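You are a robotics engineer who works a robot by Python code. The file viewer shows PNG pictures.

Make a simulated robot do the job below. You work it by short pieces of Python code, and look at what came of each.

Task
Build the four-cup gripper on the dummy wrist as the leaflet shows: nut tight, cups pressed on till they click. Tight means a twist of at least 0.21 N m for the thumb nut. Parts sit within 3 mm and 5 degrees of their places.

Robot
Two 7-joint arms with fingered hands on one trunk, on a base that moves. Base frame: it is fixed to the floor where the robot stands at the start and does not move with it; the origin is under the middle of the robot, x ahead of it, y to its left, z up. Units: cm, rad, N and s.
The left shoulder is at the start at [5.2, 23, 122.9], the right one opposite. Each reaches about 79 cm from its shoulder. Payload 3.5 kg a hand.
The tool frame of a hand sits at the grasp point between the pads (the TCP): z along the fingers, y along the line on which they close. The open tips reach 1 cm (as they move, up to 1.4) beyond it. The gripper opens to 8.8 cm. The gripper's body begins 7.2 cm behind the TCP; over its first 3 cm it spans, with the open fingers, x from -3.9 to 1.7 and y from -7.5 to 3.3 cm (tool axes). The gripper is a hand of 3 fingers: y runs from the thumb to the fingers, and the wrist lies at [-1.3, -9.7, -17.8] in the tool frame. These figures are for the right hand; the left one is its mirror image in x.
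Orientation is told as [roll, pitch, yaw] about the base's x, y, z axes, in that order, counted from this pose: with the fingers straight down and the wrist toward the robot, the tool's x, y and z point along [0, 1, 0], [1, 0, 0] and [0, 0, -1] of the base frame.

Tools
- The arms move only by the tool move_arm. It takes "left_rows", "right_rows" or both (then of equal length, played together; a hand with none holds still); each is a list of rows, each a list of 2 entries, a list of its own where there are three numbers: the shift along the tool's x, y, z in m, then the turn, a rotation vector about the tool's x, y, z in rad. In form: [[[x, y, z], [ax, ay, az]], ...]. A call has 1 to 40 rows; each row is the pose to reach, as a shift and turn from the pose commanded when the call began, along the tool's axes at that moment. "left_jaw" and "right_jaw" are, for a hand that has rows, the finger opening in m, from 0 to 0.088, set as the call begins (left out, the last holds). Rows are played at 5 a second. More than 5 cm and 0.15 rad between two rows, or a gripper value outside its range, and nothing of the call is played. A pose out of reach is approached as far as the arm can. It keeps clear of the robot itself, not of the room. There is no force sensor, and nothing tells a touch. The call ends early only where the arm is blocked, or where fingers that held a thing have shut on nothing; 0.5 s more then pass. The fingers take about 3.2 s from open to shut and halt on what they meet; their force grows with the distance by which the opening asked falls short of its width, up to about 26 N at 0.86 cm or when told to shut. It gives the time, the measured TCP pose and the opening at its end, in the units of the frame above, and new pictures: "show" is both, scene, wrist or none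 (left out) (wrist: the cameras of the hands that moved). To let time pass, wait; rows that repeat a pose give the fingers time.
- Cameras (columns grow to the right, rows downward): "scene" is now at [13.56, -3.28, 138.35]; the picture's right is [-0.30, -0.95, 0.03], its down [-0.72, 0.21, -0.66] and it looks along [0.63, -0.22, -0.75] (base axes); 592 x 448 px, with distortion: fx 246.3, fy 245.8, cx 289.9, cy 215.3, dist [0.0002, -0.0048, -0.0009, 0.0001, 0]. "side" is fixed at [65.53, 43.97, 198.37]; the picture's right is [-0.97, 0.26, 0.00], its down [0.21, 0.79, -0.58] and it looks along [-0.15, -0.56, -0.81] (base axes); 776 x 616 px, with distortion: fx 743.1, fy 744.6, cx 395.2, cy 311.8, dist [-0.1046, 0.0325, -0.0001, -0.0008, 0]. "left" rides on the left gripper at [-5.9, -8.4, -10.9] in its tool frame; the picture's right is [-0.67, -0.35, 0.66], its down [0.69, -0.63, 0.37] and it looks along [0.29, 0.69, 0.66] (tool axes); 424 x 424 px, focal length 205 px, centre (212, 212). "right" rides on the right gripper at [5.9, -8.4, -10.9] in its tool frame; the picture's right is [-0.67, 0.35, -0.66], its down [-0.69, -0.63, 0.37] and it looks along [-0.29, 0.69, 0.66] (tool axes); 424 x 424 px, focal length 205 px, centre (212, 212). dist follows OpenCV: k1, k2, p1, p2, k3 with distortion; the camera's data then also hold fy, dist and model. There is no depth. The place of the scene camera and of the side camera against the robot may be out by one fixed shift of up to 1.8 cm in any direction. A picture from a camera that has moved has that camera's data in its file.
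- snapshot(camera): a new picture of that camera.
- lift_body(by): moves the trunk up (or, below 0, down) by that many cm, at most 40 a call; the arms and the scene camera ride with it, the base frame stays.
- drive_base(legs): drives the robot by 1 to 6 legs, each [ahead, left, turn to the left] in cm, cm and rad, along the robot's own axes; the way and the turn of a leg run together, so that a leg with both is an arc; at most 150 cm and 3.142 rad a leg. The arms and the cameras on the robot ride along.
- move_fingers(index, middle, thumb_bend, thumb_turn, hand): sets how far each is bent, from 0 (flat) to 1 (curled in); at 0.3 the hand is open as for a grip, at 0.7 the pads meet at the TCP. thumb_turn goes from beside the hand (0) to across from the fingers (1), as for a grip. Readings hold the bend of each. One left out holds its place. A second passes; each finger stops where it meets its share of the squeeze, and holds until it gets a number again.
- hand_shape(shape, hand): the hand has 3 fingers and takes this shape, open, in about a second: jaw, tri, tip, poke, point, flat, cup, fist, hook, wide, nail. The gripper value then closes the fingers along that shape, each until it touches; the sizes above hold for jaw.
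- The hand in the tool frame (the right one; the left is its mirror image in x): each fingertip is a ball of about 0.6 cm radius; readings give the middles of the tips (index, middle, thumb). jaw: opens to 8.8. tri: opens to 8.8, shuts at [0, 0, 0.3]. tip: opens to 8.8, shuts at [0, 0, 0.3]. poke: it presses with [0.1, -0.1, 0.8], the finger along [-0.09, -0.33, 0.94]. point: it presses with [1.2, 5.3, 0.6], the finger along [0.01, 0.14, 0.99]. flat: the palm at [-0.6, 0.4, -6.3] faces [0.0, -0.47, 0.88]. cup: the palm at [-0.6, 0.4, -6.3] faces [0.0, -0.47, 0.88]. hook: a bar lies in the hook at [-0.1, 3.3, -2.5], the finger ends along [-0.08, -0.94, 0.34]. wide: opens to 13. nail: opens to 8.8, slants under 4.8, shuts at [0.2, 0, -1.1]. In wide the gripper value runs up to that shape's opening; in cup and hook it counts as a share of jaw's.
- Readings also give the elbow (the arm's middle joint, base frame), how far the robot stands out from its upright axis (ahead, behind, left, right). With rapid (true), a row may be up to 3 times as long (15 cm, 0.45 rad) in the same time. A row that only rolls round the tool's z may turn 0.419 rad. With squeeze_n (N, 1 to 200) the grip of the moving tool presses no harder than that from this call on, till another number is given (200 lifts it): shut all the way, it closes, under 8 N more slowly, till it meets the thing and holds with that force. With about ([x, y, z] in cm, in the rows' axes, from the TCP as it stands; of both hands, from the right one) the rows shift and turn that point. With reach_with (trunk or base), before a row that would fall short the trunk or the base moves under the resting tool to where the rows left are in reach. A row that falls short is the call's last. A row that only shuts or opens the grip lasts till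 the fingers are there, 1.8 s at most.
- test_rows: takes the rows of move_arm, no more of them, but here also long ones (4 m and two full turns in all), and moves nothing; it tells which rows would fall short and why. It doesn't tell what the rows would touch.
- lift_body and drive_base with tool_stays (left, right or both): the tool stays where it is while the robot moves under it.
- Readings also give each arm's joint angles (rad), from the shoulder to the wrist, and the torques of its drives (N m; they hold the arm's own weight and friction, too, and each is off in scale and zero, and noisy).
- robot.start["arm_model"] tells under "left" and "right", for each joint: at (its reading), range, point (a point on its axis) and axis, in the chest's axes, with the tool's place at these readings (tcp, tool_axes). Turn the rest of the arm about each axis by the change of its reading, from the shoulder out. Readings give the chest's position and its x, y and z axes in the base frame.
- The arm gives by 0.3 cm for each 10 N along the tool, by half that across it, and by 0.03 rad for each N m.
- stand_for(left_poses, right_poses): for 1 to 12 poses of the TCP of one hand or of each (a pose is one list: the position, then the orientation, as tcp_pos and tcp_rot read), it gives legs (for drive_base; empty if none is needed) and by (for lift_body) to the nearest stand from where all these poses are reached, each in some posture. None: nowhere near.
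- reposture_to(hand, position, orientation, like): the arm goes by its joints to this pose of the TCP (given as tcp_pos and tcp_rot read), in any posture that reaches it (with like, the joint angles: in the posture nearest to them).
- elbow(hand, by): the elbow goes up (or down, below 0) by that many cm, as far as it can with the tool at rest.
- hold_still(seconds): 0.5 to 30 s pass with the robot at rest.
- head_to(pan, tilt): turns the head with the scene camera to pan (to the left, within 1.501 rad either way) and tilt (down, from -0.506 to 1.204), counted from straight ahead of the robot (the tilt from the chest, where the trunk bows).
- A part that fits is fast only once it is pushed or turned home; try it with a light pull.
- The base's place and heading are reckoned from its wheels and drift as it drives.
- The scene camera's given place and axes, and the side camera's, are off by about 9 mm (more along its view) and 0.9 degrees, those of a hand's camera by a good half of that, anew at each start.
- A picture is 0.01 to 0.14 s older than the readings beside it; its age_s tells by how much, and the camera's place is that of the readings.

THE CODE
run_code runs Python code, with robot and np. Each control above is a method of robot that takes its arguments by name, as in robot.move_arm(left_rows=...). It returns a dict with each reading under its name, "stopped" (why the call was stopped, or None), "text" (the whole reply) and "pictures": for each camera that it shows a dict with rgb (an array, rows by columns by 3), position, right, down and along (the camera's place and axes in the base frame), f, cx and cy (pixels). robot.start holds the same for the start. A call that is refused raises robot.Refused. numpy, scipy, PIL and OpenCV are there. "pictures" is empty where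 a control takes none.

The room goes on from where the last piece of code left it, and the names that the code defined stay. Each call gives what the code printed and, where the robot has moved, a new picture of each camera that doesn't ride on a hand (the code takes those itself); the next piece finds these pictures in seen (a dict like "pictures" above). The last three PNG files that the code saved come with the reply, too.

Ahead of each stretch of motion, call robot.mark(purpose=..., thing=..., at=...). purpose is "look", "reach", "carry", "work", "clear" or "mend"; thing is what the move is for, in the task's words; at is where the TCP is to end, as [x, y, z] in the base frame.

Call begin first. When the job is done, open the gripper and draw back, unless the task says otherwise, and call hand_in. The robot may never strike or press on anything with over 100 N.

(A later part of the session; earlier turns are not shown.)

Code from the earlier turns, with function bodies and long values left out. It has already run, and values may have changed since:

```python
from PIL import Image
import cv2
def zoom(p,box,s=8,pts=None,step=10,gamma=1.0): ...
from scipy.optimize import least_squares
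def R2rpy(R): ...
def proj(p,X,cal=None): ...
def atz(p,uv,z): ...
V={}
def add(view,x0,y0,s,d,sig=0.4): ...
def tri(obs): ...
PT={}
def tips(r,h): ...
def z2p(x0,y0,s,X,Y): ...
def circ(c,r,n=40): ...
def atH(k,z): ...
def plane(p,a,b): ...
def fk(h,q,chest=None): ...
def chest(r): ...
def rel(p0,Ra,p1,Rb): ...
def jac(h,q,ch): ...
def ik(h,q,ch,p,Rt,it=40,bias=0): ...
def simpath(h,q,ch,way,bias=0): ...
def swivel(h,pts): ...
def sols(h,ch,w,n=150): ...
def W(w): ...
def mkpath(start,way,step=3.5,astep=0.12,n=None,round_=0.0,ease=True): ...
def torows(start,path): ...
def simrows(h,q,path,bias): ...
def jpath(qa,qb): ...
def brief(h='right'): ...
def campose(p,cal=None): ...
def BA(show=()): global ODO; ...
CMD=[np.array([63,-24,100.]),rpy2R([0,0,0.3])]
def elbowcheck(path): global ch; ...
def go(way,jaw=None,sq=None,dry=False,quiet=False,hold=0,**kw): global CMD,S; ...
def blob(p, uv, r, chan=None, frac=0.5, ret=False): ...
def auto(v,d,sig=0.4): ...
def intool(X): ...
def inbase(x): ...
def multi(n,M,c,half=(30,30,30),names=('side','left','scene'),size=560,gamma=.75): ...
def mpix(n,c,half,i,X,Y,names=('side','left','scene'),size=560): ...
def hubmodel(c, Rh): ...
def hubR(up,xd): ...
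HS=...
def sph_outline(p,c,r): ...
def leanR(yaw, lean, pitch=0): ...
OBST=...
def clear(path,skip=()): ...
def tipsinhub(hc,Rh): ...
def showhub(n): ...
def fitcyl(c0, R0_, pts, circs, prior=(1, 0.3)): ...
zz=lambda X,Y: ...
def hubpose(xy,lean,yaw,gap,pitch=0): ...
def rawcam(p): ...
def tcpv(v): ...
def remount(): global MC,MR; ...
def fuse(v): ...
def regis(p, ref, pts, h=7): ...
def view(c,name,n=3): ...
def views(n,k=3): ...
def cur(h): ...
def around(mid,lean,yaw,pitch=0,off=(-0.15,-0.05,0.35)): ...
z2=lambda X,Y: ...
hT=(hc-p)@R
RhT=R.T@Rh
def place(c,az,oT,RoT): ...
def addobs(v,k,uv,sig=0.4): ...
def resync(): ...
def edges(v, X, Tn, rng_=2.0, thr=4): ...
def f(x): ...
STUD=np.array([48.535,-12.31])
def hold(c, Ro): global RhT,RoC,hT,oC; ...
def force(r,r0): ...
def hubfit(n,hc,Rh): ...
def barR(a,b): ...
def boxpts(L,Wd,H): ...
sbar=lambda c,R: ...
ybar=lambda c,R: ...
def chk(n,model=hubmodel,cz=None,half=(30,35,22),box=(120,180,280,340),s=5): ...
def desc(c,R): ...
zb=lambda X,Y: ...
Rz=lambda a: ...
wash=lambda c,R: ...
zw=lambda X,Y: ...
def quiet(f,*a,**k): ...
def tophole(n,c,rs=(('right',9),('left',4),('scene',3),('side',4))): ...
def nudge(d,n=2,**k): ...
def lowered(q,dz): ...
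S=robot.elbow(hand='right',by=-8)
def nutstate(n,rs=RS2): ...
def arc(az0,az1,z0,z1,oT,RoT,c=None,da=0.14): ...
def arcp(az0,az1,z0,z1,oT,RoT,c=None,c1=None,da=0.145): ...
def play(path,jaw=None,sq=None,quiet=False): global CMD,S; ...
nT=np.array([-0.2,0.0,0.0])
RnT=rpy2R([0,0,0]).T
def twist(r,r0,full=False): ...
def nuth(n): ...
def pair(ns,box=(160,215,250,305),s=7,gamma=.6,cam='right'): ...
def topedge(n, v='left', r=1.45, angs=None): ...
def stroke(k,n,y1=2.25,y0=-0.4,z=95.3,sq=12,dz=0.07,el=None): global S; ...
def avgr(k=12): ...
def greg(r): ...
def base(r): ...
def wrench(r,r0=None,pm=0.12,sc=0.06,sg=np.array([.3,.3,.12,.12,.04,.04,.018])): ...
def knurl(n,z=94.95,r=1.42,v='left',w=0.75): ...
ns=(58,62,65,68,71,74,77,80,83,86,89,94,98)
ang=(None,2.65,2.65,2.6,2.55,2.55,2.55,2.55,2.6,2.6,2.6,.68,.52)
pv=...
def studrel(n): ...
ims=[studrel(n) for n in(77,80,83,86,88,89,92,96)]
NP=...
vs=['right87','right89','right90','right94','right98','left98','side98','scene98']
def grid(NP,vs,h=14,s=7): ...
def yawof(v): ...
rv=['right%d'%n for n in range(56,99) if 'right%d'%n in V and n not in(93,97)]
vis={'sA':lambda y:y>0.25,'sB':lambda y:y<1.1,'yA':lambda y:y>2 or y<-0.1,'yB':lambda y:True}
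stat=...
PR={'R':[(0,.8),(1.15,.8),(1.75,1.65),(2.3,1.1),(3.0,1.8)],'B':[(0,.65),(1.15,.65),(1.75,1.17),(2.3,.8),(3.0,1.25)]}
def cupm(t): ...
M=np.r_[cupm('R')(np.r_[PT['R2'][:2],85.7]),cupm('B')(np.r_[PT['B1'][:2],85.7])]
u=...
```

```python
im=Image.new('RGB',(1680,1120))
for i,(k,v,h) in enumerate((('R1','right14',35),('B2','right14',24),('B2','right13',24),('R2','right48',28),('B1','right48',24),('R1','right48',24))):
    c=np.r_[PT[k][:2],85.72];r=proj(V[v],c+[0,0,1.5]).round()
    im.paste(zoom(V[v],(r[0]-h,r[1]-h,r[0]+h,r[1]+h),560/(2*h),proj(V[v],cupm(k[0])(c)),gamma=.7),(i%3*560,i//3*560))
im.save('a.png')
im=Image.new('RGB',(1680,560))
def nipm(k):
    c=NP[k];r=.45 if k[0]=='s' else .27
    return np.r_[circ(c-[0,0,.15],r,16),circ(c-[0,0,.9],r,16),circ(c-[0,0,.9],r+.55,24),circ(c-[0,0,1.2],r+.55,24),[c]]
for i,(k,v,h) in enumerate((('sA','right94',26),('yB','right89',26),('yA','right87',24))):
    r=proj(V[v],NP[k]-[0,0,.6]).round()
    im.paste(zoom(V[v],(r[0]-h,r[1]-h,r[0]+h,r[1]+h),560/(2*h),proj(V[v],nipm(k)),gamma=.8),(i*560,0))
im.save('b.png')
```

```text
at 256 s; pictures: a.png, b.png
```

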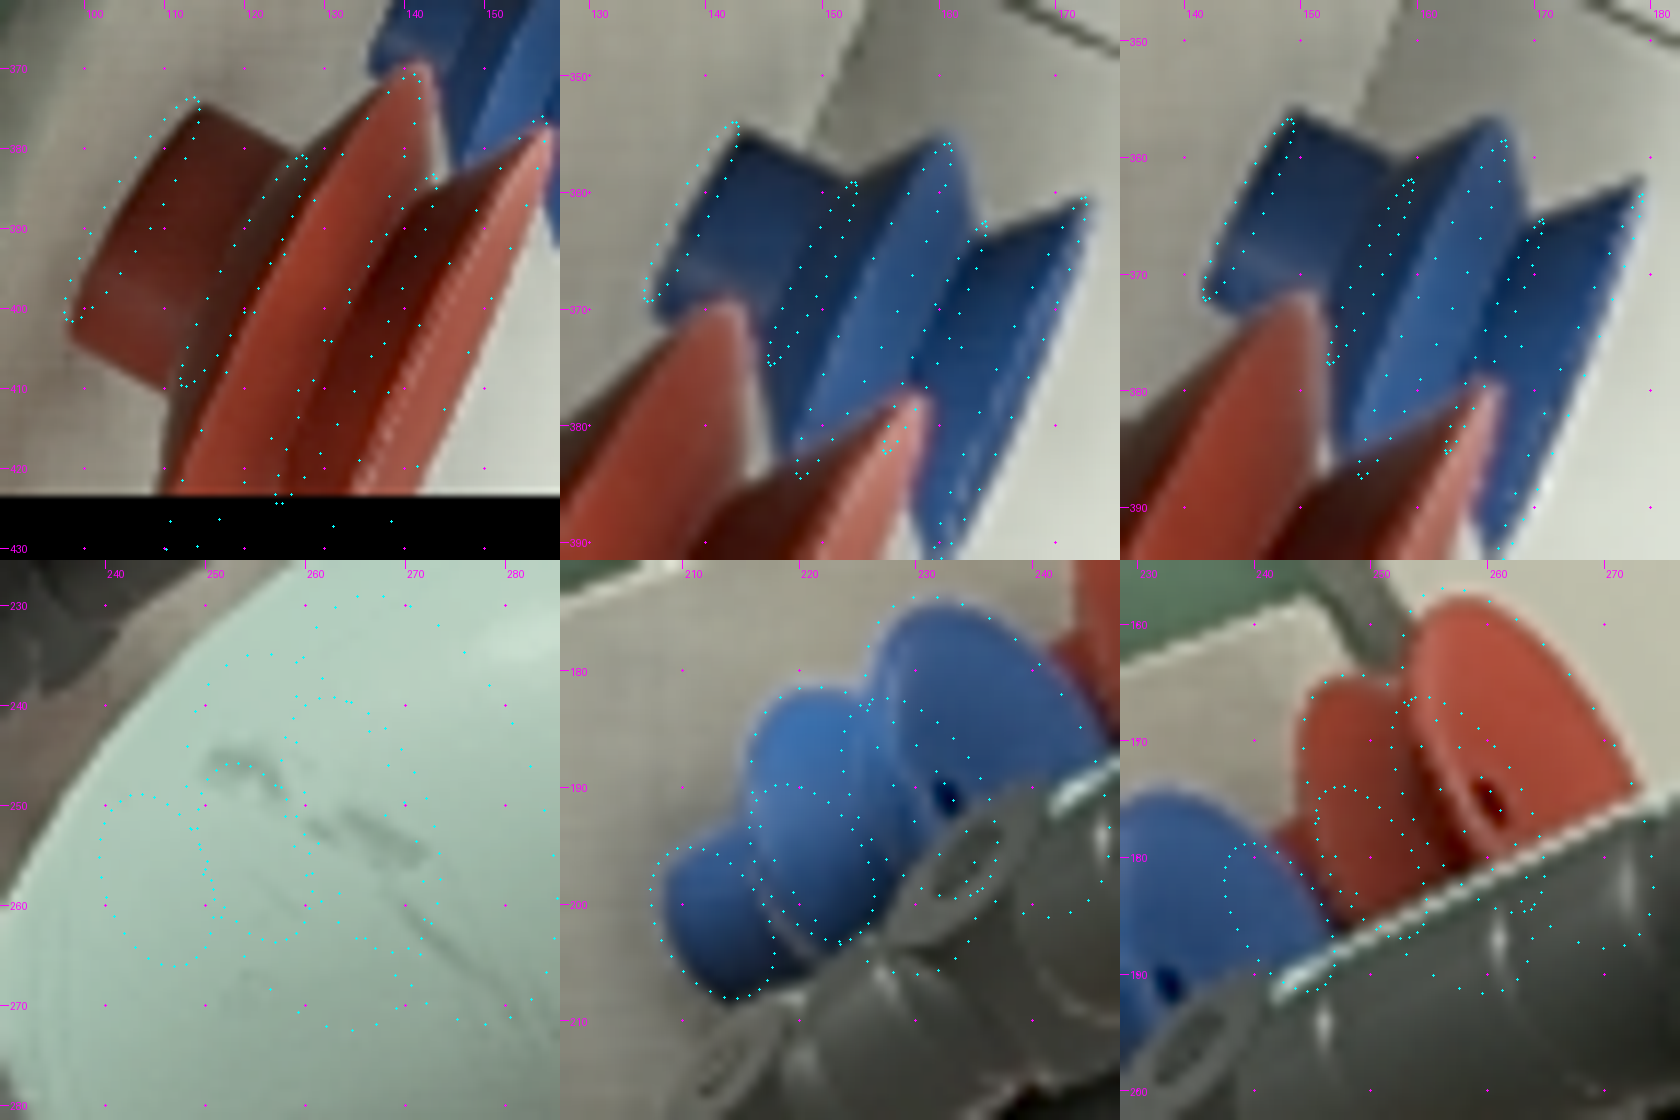

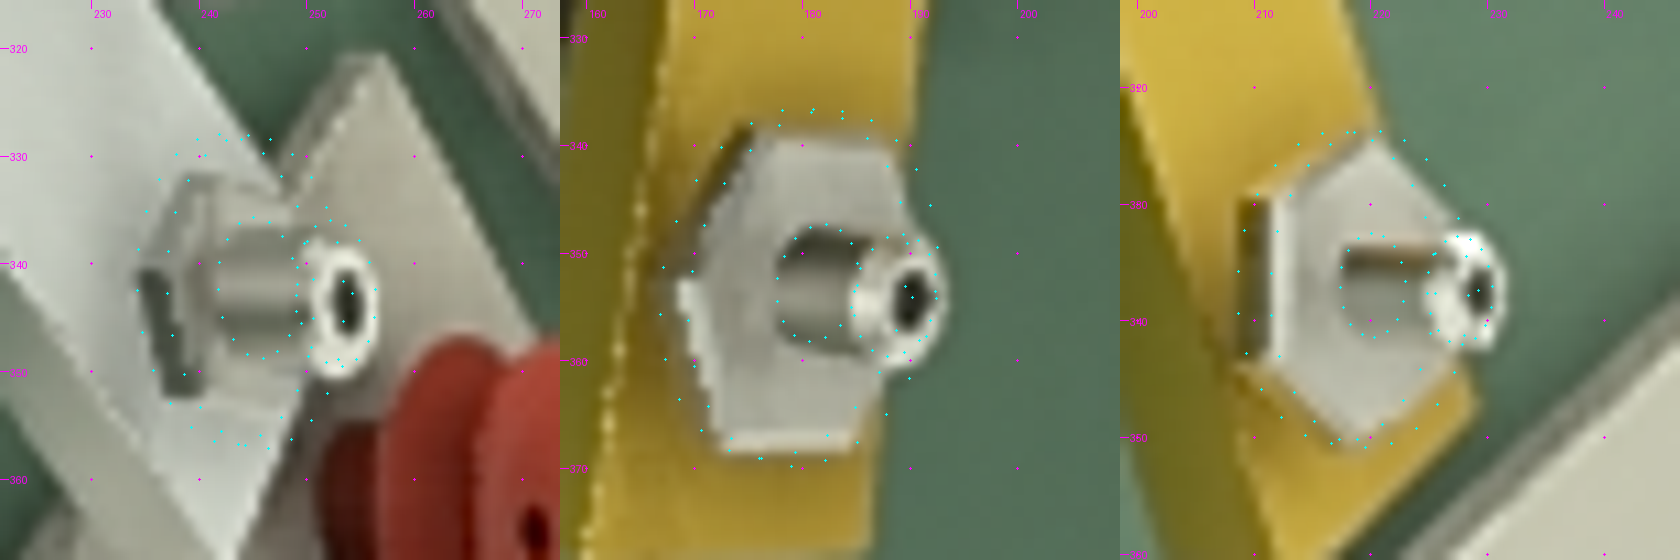

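```python
PR={'R':[(0,.8),(1.05,.8),(1.75,1.68),(2.25,1.1),(3.0,1.8)],'B':[(0,.65),(1.05,.65),(1.75,1.2),(2.25,.75),(3.0,1.27)]}
OBST['stud']=(*STUD,95.35,1.8);OBST.pop('nut',None)
for k in('R1','R2','B1','B2'):OBST[k]=(PT[k][0],PT[k][1],88.75,1.8 if k[0]=='R' else 1.3)
print(HS)
def gpose(xy,z,yaw): return place([xy[0],xy[1],z],yaw,nT,RnT)
ch=chest(S);q=np.array(S['right_joint angles'])
for dz in (0,-5,-7):
    q1=lowered(q,dz) if dz else q
    print('lowered',dz,np.round(q1,2),np.round(fk('right',q1,ch)[2][3],1))
    simpath('right',q1,ch,[[54,-27,97,0.2],[54.14,-29.72,88,0.3],[54,-27,99,0.3],[48.15,-4.15,98,0.2],[48,-27,99,-.2],[47.53,-35.02,88,-0.45],[48,-30,98,-.3],[48.9,-20.5,98,0],[48.19,-29.04,98,0.1],[48.19,-29.04,88,0.2],[46,-28,99,0.3],[42.9,-12.5,98,0.6],[53.46,-35.67,95,-.1],[53.46,-35.67,88,-.1],[54,-30,98,-.1],[54.2,-12.1,98,0]])
way=[gpose((53.2,-26),97.8,0.2),gpose(PT['R1'],93.5,0.3),gpose(PT['R1'],91,0.3)]
pth=mkpath(tuple(CMD),way+[gpose(PT['R1'],88.1,0.3)],round_=.8);clear(pth)
```

```text
[[  6.1  -9.  -11.5   1.8]
 [  3.   -8.3 -12.8   1.5]
 [ -1.3  -9.7 -17.8   4.8]
 [ -1.3  -5.7 -13.4   3.9]
 [ -1.1  -3.  -10.2   2.8]
 [ -1.    0.3  -8.    2.6]
 [ -0.3  -4.6  -6.2   2. ]
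 [  0.5   2.3  -6.8   1.1]
 [ -1.8   2.3  -6.8   1.1]
 [  0.9   4.6  -3.2   1. ]
 [ -1.5   4.9  -3.2   1. ]
 [  0.   -4.6  -2.2   1.1]]
lowered 0 [ 0.56  0.8  -0.37  2.26  1.32 -2.28  1.82] [ 23.7 -31.8 102.2]
[54, -27, 97, 0.2] [ 0.39  0.94  0.02  1.81  1.44 -1.63  0.6 ] err 0.000 elbow [ 19. -36. 104.] ymin -36 zmin 102
[54.14, -29.72, 88, 0.3] [ 0.3   0.82  0.04  1.6   1.36 -1.41  0.18] err 0.000 elbow [ 17. -34. 100.] ymin -36 zmin 100
[54, -27, 99, 0.3] [ 0.42  0.98  0.03  1.79  1.56 -1.66  0.51] err 0.000 elbow [ 19. -37. 105.] ymin -37 zmin 101
[48.15, -4.15, 98, 0.2] [ 0.66  0.74 -0.5   2.24  1.3  -2.06  1.49] err 0.000 elbow [ 27. -30. 103.] ymin -37 zmin 103
[48, -27, 99, -0.2] [ 0.23  1.07  0.04  2.14  1.36 -1.82  1.28] err 0.000 elbow [ 15. -39. 106.] ymin -39 zmin 103
[47.53, -35.02, 88, -0.45] [ 0.05  0.91  0.06  1.9   0.97 -1.53  1.16] err 0.000 elbow [ 10. -37. 101.] ymin -39 zmin 101
[48, -30, 98, -0.3] [ 0.19  1.05  0.09  2.09  1.31 -1.81  1.29] err 0.000 elbow [ 14. -39. 106.] ymin -39 zmin 102
[48.9, -20.5, 98, 0] [ 0.34  0.98 -0.1   2.17  1.34 -1.82  1.2 ] err 0.000 elbow [ 18. -37. 104.] ymin -39 zmin 104
[48.19, -29.04, 98, 0.1] [ 0.16  1.04  0.16  2.02  1.48 -1.63  0.75] err 0.000 elbow [ 13. -39. 105.] ymin -39 zmin 105
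[48.19, -29.04, 88, 0.2] [ 0.08  0.84  0.1   1.87  1.29 -1.41  0.39] err 0.000 elbow [ 11. -35. 100.] ymin -38 zmin 100
[46, -28, 99, 0.3] [ 0.1   1.08  0.23  2.05  1.63 -1.6   0.55] err 0.000 elbow [ 11. -40. 106.] ymin -40 zmin 101
[42.9, -12.5, 98, 0.6] [ 0.3   1.   -0.13  2.33  1.55 -1.67  0.75] err 0.000 elbow [ 17. -37. 104.] ymin -39 zmin 104
[53.46, -35.67, 95, -0.1] [ 0.29  1.    0.09  1.7   1.31 -1.52  0.69] err 0.000 elbow [ 16. -38. 105.] ymin -39 zmin 104
[53.46, -35.67, 88, -0.1] [ 0.24  0.88  0.06  1.61  1.16 -1.35  0.56] err 0.000 elbow [ 15. -36. 102.] ymin -38 zmin 102
[54, -30, 98, -0.1] [ 0.38  0.98  0.02  1.84  1.33 -1.69  0.93] err 0.000 elbow [ 18. -37. 105.] ymin -37 zmin 102
[54.2, -12.1, 98, 0] [ 0.63  0.77 -0.34  2.02  1.24 -1.97  1.36] err 0.000 elbow [ 26. -31. 103.] ymin -37 zmin 103
lowered -5 [ 0.48  0.55 -0.21  2.26  1.28 -2.47  1.71] [ 22.7 -26.6  97.3]
[54, -27, 97, 0.2] [ 0.41  0.75  0.17  1.81  1.4  -1.84  0.57] err 0.000 elbow [ 20. -33. 100.] ymin -33 zmin 98
[54.14, -29.72, 88, 0.3] [ 0.32  0.65  0.2   1.61  1.3  -1.59  0.13] err 0.000 elbow [ 18. -31.  98.] ymin -34 zmin 98
[54, -27, 99, 0.3] [ 0.44  0.8   0.17  1.79  1.52 -1.87  0.51] err 0.000 elbow [ 21. -34. 102.] ymin -34 zmin 98
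[48.15, -4.15, 98, 0.2] [ 0.59  0.57 -0.37  2.23  1.29 -2.22  1.42] err 0.000 elbow [ 25. -26.  99.] ymin -33 zmin 99
[48, -27, 99, -0.2] [ 0.26  0.84  0.17  2.14  1.35 -2.05  1.22] err 0.000 elbow [ 16. -35. 101.] ymin -35 zmin 99
[47.53, -35.02, 88, -0.45] [ 0.08  0.7   0.21  1.91  0.92 -1.66  1.01] err 0.000 elbow [ 11. -32.  97.] ymin -35 zmin 97
[48, -30, 98, -0.3] [ 0.23  0.81  0.22  2.09  1.29 -2.04  1.2 ] err 0.000 elbow [ 15. -35. 100.] ymin -35 zmin 97
[48.9, -20.5, 98, 0] [ 0.34  0.75  0.04  2.17  1.34 -2.05  1.14] err 0.000 elbow [ 18. -33.  99.] ymin -34 zmin 99
[48.19, -29.04, 98, 0.1] [ 0.22  0.81  0.29  2.02  1.47 -1.9   0.72] err 0.000 elbow [ 15. -35. 100.] ymin -35 zmin 100
[48.19, -29.04, 88, 0.2] [ 0.12  0.61  0.27  1.88  1.26 -1.64  0.31] err 0.000 elbow [ 12. -31.  96.] ymin -35 zmin 96
[46, -28, 99, 0.3] [ 0.17  0.86  0.33  2.06  1.64 -1.88  0.57] err 0.000 elbow [ 13. -36. 101.] ymin -36 zmin 96
[42.9, -12.5, 98, 0.6] [ 0.29  0.78 -0.01  2.33  1.6  -1.93  0.75] err 0.000 elbow [ 17. -33. 100.] ymin -36 zmin 100
[53.46, -35.67, 95, -0.1] [ 0.33  0.78  0.27  1.7   1.24 -1.74  0.61] err 0.000 elbow [ 18. -34. 100.] ymin -36 zmin 99
[53.46, -35.67, 88, -0.1] [ 0.27  0.68  0.25  1.61  1.09 -1.53  0.46] err 0.000 elbow [ 16. -32.  98.] ymin -36 zmin 98
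[54, -30, 98, -0.1] [ 0.41  0.75  0.2   1.84  1.27 -1.92  0.85] err 0.000 elbow [ 20. -33. 100.] ymin -35 zmin 98
[54.2, -12.1, 98, 0] [ 0.58  0.54 -0.16  2.02  1.18 -2.16  1.25] err 0.000 elbow [ 25. -26.  99.] ymin -32 zmin 99
lowered -7 [ 0.46  0.42 -0.13  2.25  1.22 -2.55  1.62] [ 22.3 -23.4  95.3]
[54, -27, 97, 0.2] [ 0.42  0.68  0.22  1.81  1.39 -1.92  0.55] err 0.000 elbow [ 21. -31.  99.] ymin -32 zmin 96
[54.14, -29.72, 88, 0.3] [ 0.34  0.59  0.27  1.61  1.28 -1.65  0.11] err 0.000 elbow [ 18. -29.  97.] ymin -34 zmin 97
[54, -27, 99, 0.3] [ 0.46  0.73  0.23  1.79  1.51 -1.95  0.5 ] err 0.000 elbow [ 21. -32. 101.] ymin -33 zmin 97
[48.15, -4.15, 98, 0.2] [ 0.56  0.49 -0.32  2.23  1.28 -2.29  1.39] err 0.000 elbow [ 25. -24.  97.] ymin -32 zmin 97
[48, -27, 99, -0.2] [ 0.28  0.75  0.22  2.14  1.35 -2.14  1.19] err 0.000 elbow [ 17. -33.  99.] ymin -33 zmin 97
[47.53, -35.02, 88, -0.45] [ 0.1   0.62  0.26  1.91  0.9  -1.71  0.95] err 0.000 elbow [ 11. -31.  96.] ymin -33 zmin 96
[48, -30, 98, -0.3] [ 0.26  0.71  0.27  2.1   1.27 -2.13  1.16] err 0.000 elbow [ 16. -32.  98.] ymin -33 zmin 96
[48.9, -20.5, 98, 0] [ 0.35  0.65  0.1   2.17  1.33 -2.14  1.1 ] err 0.000 elbow [ 19. -30.  98.] ymin -32 zmin 98
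[48.19, -29.04, 98, 0.1] [ 0.25  0.72  0.34  2.02  1.46 -2.    0.71] err 0.000 elbow [ 16. -33.  99.] ymin -34 zmin 98
[48.19, -29.04, 88, 0.2] [ 0.15  0.53  0.33  1.88  1.24 -1.72  0.28] err 0.000 elbow [ 13. -29.  95.] ymin -33 zmin 95
[46, -28, 99, 0.3] [ 0.2   0.78  0.37  2.06  1.65 -2.    0.58] err 0.000 elbow [ 14. -34. 100.] ymin -35 zmin 95
[42.9, -12.5, 98, 0.6] [ 0.29  0.7   0.03  2.33  1.62 -2.03  0.75] err 0.000 elbow [ 17. -32.  98.] ymin -34 zmin 98
[53.46, -35.67, 95, -0.1] [ 0.36  0.7   0.34  1.7   1.21 -1.81  0.58] err 0.000 elbow [ 19. -32.  99.] ymin -36 zmin 98
[53.46, -35.67, 88, -0.1] [ 0.29  0.61  0.31  1.61  1.05 -1.59  0.41] err 0.000 elbow [ 17. -30.  97.] ymin -36 zmin 97
[54, -30, 98, -0.1] [ 0.43  0.66  0.27  1.84  1.24 -2.    0.81] err 0.000 elbow [ 21. -31.  99.] ymin -35 zmin 97
[54.2, -12.1, 98, 0] [ 0.56  0.44 -0.08  2.02  1.14 -2.23  1.19] err 0.000 elbow [ 25. -23.  97.] ymin -31 zmin 97
{'tray': (3.4, 11), 'R1': (2.1, 11), 'R2': (2.2, 11), 'B1': (0.8, 11)}
at 256 s; pictures: none, as the robot has not moved
```

```python
g=gpose(PT['R1'],88.1,0.35)
robot.mark(purpose='reach',thing='red cup',at=[float(v) for v in g[0]])
S=robot.elbow(hand='right',by=-7);brief()
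way=[gpose((53.2,-26),97.8,0.25),gpose(PT['R1'],93.5,0.35),gpose(PT['R1'],90.3,0.35)]
go(way,dry=True,round_=.8)
go(way,round_=.8)
views(99,3)
def cupfit(n,c,rs=(('right',5),('side',3),('scene',2))):
    o=[(v+str(n),blob(V[v+str(n)],proj(V[v+str(n)],c),r)) for v,r in rs]
    s=least_squares(lambda x:np.r_[np.concatenate([proj(V[v],x)-u for v,u in o]),(x[2]-c[2])*8],c);print('hole',s.x,'vs model',s.x-c,'res',np.round(s.fun,1),o[0][1]);return s.x
h=cupfit(99,PT['R1'],(('right',5),));print('in tool',intool(h))
M=cupm('R')(np.r_[PT['R1'][:2],85.72])
zoom(V['right99'],(140,200,260,320),8,proj(V['right99'],M),gamma=.8).save('a.png')
```

```text
stopped None | t 257.0 pos [48.61, -12.18, 97.78] rot [0.0, -0.002, -0.196] open 5.13 tips [[0.51, 3.14, 0.32], [-0.83, 3.2, 0.44], [0.07, -3.34, 0.15]]
  q [0.461, 0.393, -0.117, 2.253, 1.213, -2.564, 1.599] tau [8.34, 4.4, 2.97, 3.14, -0.33, -0.04, 0.03] elbow [22.29, -22.81, 94.94] chest [3.76, 11.18, 120.05] out [50.3, 25.1, 45.8, 40.4]
elbow y min -30.7 (worst -41.3) wrist y -34.0 elbow z 95.8 swivel end 27 err 0.000 q [ 0.37  0.59  0.3   1.63  1.35 -1.76  0.12]
9 every row is in reach
stopped None | t 259.3 pos [53.8, -29.6, 89.99] rot [-0.003, 0.0, 0.35] open 5.13 tips [[0.51, 3.14, 0.32], [-0.83, 3.2, 0.44], [0.07, -3.34, 0.15]]
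  q [0.358, 0.574, 0.312, 1.653, 1.34, -1.775, 0.126] tau [8.24, 8.71, 3.49, 4.24, -0.06, 0.27, 0.07] elbow [18.71, -29.01, 96.86] chest [3.74, 11.11, 120.09] out [55.9, 25.1, 45.7, 51.1]
  !! right joints allow a turn about the tool's z of: [3.142, -4.189]
  err [-0.273 -0.07  -0.31 ] [-0.003 -0.001  0.   ] 5.13 
hole [ 54.079 -29.709  88.223] vs model [-0.062  0.008  0.   ] res [-0.  0.  0.] [193.754 257.63 ]
in tool [-0.225  0.229  1.762]
at 259 s; pictures: scene, side, a.png
```

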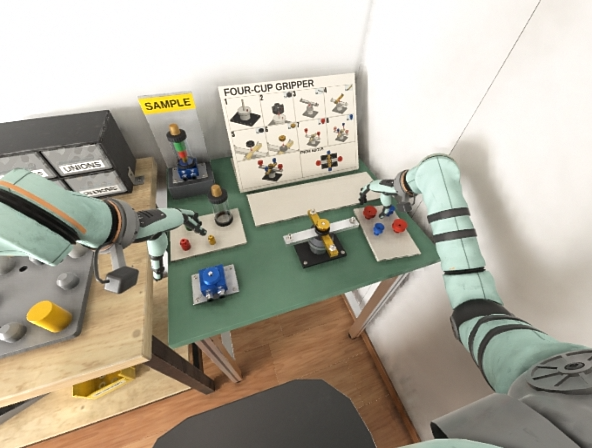

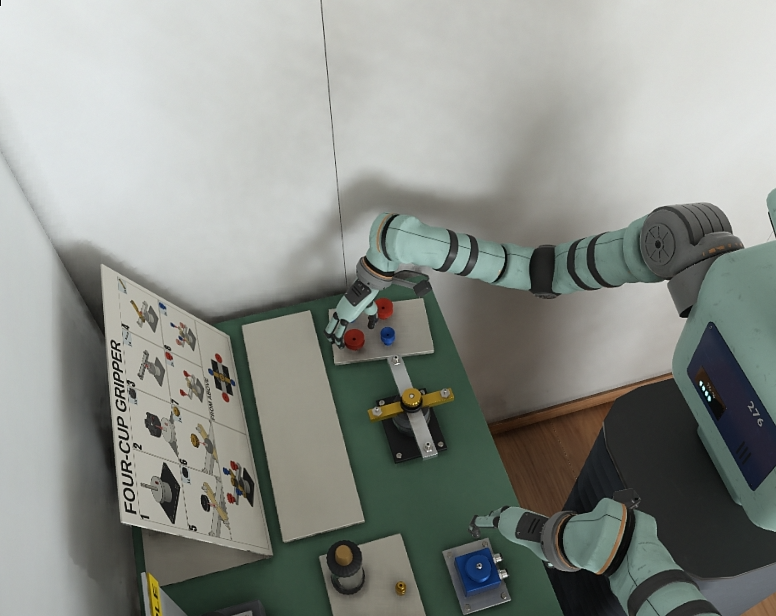

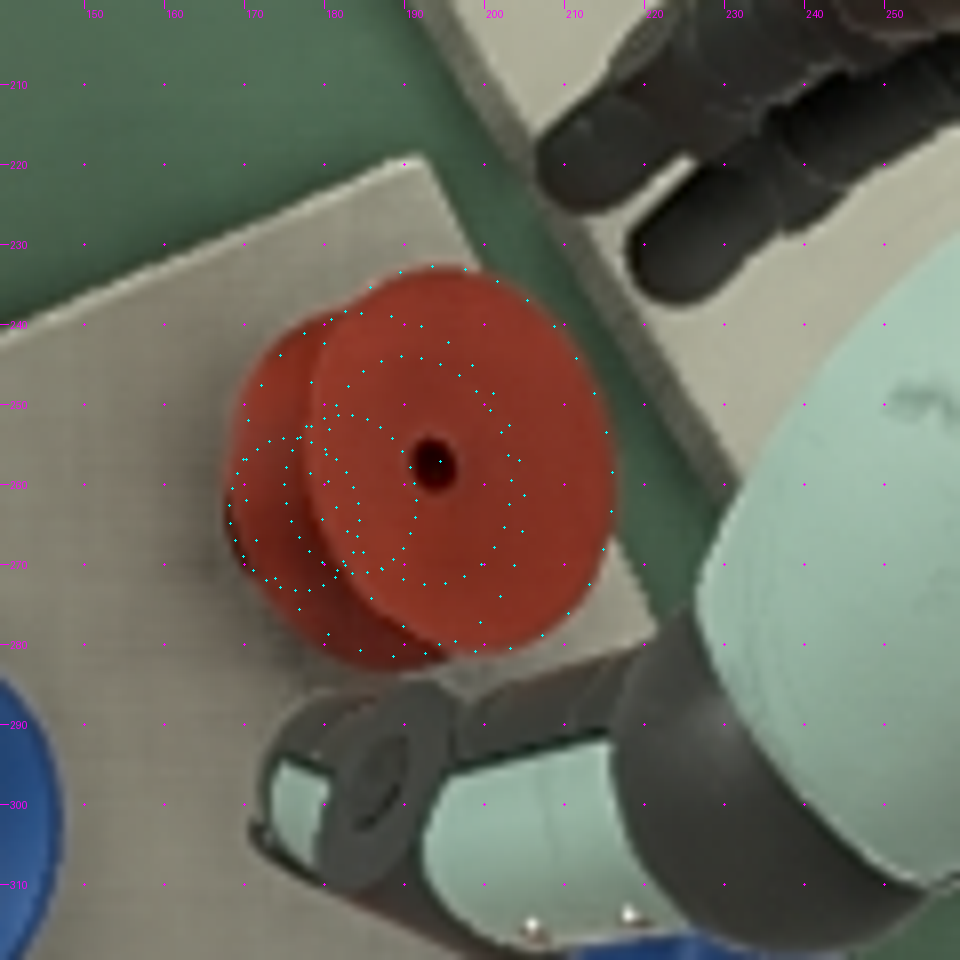

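```python
go([gpose(PT['R1'][:2]+[0.07,0.03],88.28,0.35)],n=3,quiet=True)
views(100,3);h=cupfit(100,PT['R1'],(('right',5),));print('in tool',intool(h),cur('right')[0])
zoom(V['right100'],(150,200,270,320),8,proj(V['right100'],M),gamma=.8).save('a.png')
multi(100,M,PT['R1']-[0,0,.8],(28,22,18)).save('b.png')
```

```text
err [ 0.037 -0.16  -0.29 ] [-0.004  0.002 -0.003] 5.13 [8.19, 8.93, 3.5, 4.44, 0.03, 0.27, 0.06]
hole [ 54.019 -29.745  88.223] vs model [-0.123 -0.027  0.   ] res [0. 0. 0.] [206.366 254.253]
in tool [-0.02  -0.169 -0.193] [ 54.17  -29.669  88.03 ]
at 260 s; pictures: scene, side, a.png, b.png
```

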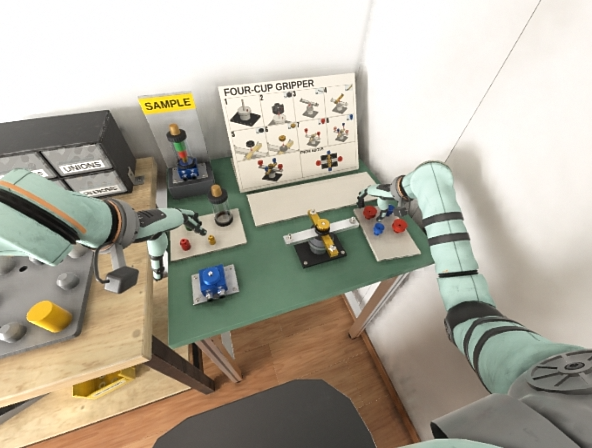

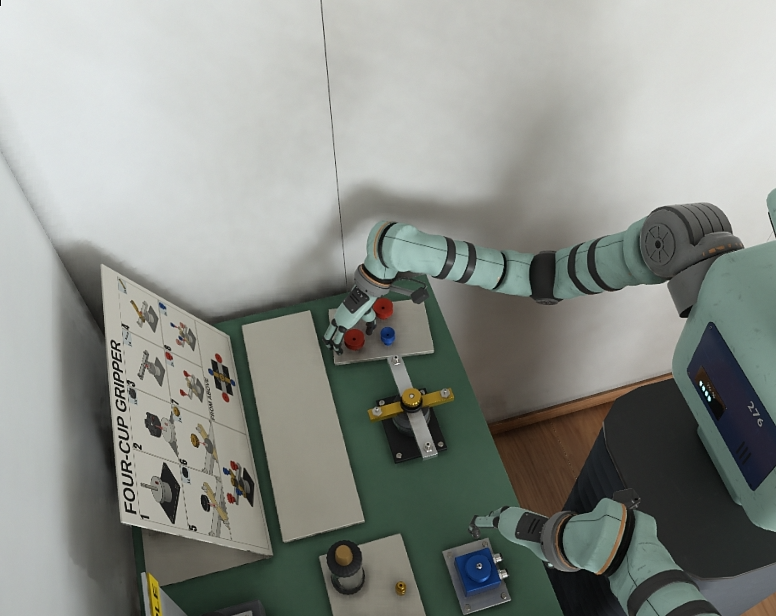

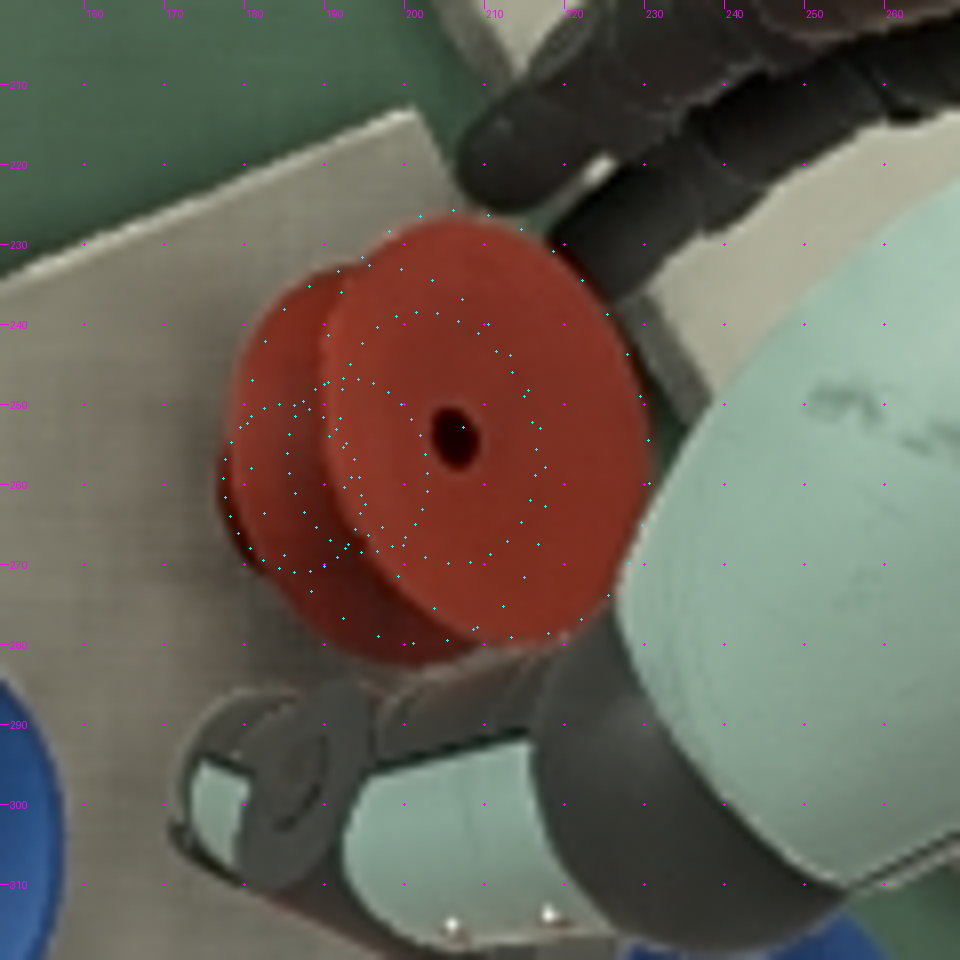

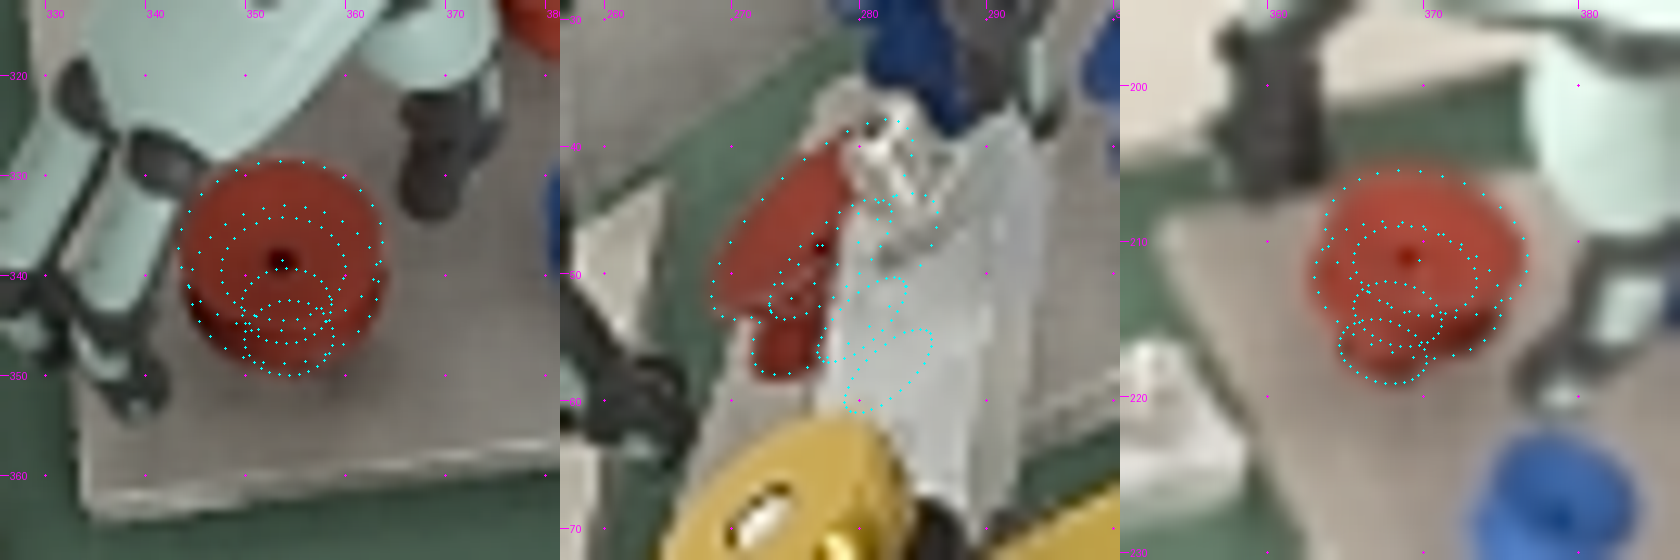

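```python
p1=(CMD[0]+CMD[1]@np.array([0.14,-0.04,0]),CMD[1])
play([p1]*5,jaw=2.2,sq=7)
views(101,3);h=cupfit(101,PT['R1']);print('in tool',intool(h),cur('right')[0]);print(force(S,base(S)))
zoom(V['right101'],(150,200,270,320),8,proj(V['right101'],M),gamma=.8).save('a.png')
multi(101,M,PT['R1']-[0,0,.8],(28,22,18)).save('b.png')
```

```text
stopped None | t 261.5 pos [54.1, -29.57, 87.95] rot [-0.003, 0.003, 0.347] open 3.01 tips [[0.51, 2.06, 0.41], [-0.92, 2.17, 0.28], [0.01, -2.16, 0.37]]
  q [0.356, 0.538, 0.318, 1.613, 1.29, -1.73, 0.063] tau [8.53, 8.95, 3.49, 4.2, 0.04, 0.32, 0.01] elbow [19.06, -28.29, 96.26] chest [3.75, 11.11, 120.09] out [55.7, 25.1, 45.7, 51.0]
  !! right joints allow a turn about the tool's z of: [2.967, -1.92]
  err [ 0.043 -0.188 -0.33 ] [-0.004  0.002 -0.003] 3.01 
hole [ 54.136 -29.701  88.171] vs model [-0.005  0.017 -0.052] res [ 0.3 -0.2  0.5 -0.2  0.3  0.2 -0.4] [207.93 253.71]
in tool [-0.127 -0.016 -0.192] [ 54.108 -29.577  87.978]
[-0.124 -0.127  0.232]
at 262 s; pictures: scene, side, a.png, b.png
```

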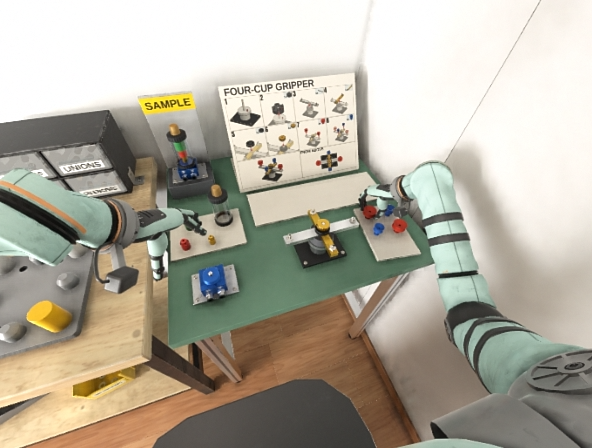

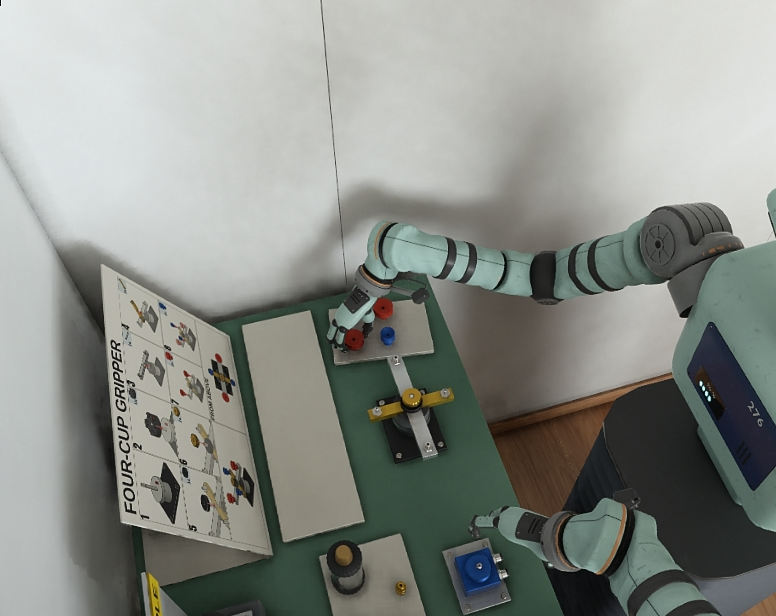

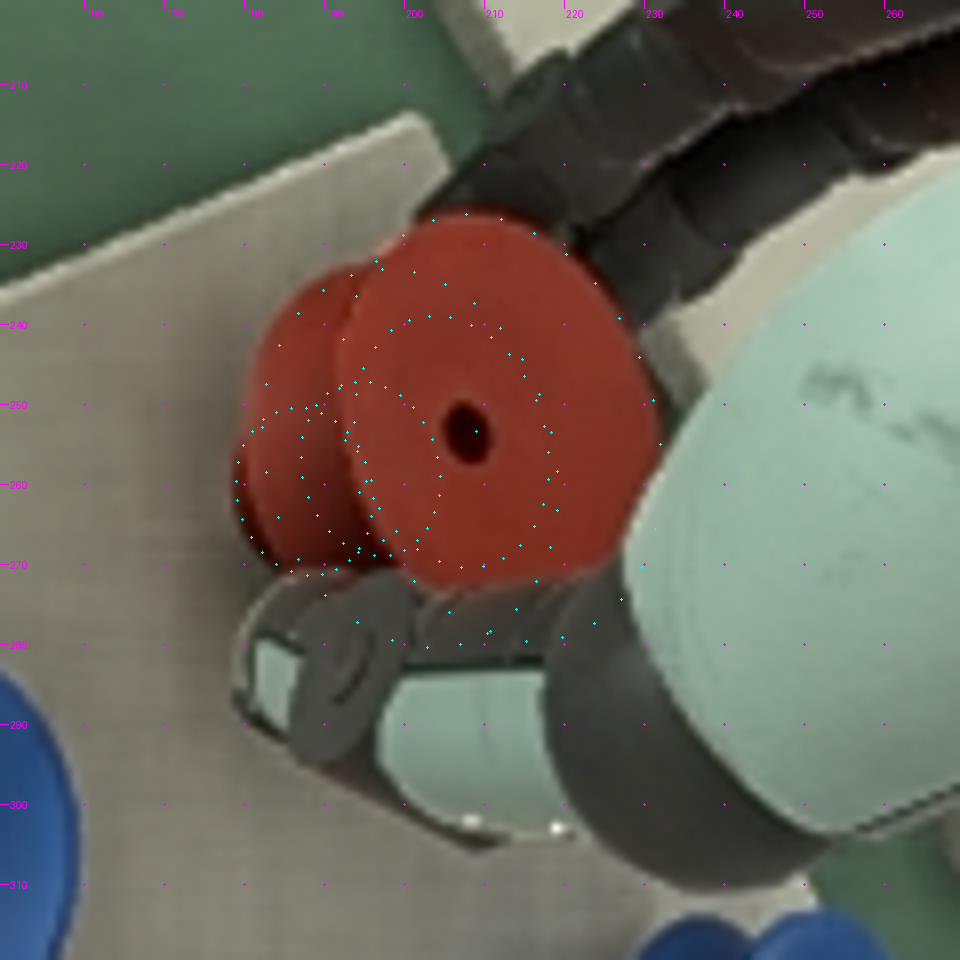

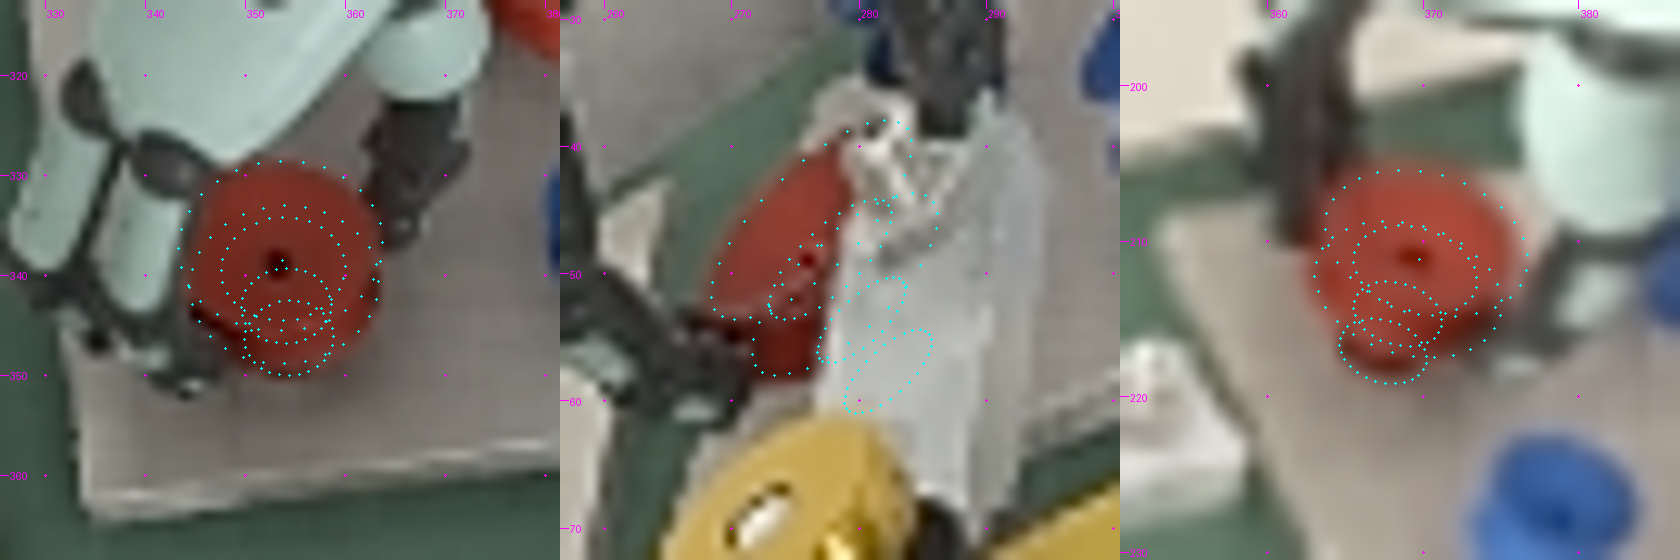

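```python
hold(np.r_[h[:2],85.72],np.eye(3));print(hT,oC);u0=blob(V['right101'],[208,254],5)
tgt=place([*NP['sB'][:2],95.0],-0.1,hT,RhT)
way=[(CMD[0]+[0,0,8.5],CMD[1]),place([52.8,-24,96.9],-0.02,hT,RhT),place([48.6,-6,96.9],-0.1,hT,RhT),tgt]
st0=[(CMD[0]+[0,0,z],CMD[1]) for z in(.3,.9)]
pth=st0+mkpath(st0[-1],way,step=3.0,round_=.8);elbowcheck(pth);clear(pth,('R1',));print(np.round([p+R@hT for p,R in pth],1))
print(robot.test_rows(right_rows=torows(CMD,pth))['text'].split('\n')[0])
robot.mark(purpose='carry',thing='red cup',at=[float(v) for v in place([*NP['sB'][:2],93.35],-0.1,hT,RhT)[0]])
play(pth);S0=S
views(102,4);print('in-hand shift',blob(V['right102'],u0,5)-u0)
def cchk(n,t,k,half=(24,32,20),box=(160,215,250,305),s=10):
    p,R=cur('right');c=p+R@hT;print('bottom',c,'rel nipple',c-NP[k],'axis',R@RhT[:,2])
    M=np.r_[cupm(t)(c,R@RhT),[NP[k]]]
    multi(n,M,NP[k]+[0,0,1.2],half).save('a.png');zoom(V['right%d'%n],box,s,proj(V['right%d'%n],M),gamma=.8).save('b.png')
cchk(102,'R','sB')
```

```text
[-0.119 -0.011  2.259] [-0.327 -0.035  2.56 ]
elbow y min -30.7 (worst -41.4) wrist y -33.9 elbow z 96.3 swivel end 32 err 0.000 q [ 0.53  0.46 -0.3   2.22  1.24 -2.25  1.28]
{'R2': (2.4, 11), 'B1': (1.2, 11)}
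[[ 54.1 -29.5  86.3]
 [ 54.1 -29.5  86.9]
 [ 54.1 -29.5  88.7]
 [ 54.1 -29.5  90.5]
 [ 54.1 -29.5  92.6]
 [ 53.9 -28.8  94.4]
 [ 53.5 -27.   95.6]
 [ 52.9 -24.5  96.5]
 [ 52.3 -21.8  96.9]
 [ 51.6 -19.   96.9]
 [ 51.  -16.2  96.9]
 [ 50.4 -13.5  96.9]
 [ 49.8 -11.1  96.9]
 [ 49.3  -8.9  96.9]
 [ 48.8  -7.   96.7]
 [ 48.5  -5.4  96.2]
 [ 48.2  -4.1  95. ]]
every row is in reach
stopped None | t 265.5 pos [48.18, -3.94, 97.06] rot [-0.001, 0.003, 0.248] open 2.88 tips [[0.51, 2.06, 0.41], [-0.93, 2.09, 0.39], [0.01, -2.16, 0.37]]
  q [0.539, 0.461, -0.304, 2.218, 1.251, -2.258, 1.295] tau [8.59, 4.34, 4.28, 2.68, -0.26, 0.16, -0.01] elbow [24.48, -23.83, 96.53] chest [3.75, 11.17, 120.1] out [49.8, 25.1, 45.8, 42.0]
  !! right joints allow a turn about the tool's z of: [0.524, -2.618]
  err [ 0.043  0.062 -0.198] [0.002 0.001 0.   ] 2.88 
in-hand shift [0.272 0.683]
bottom [48.248 -4.107 94.888] rel nipple [0.095 0.022 0.685] axis [ 0.001 -0.001  1.   ]
at 265 s; pictures: scene, side, a.png, b.png
```

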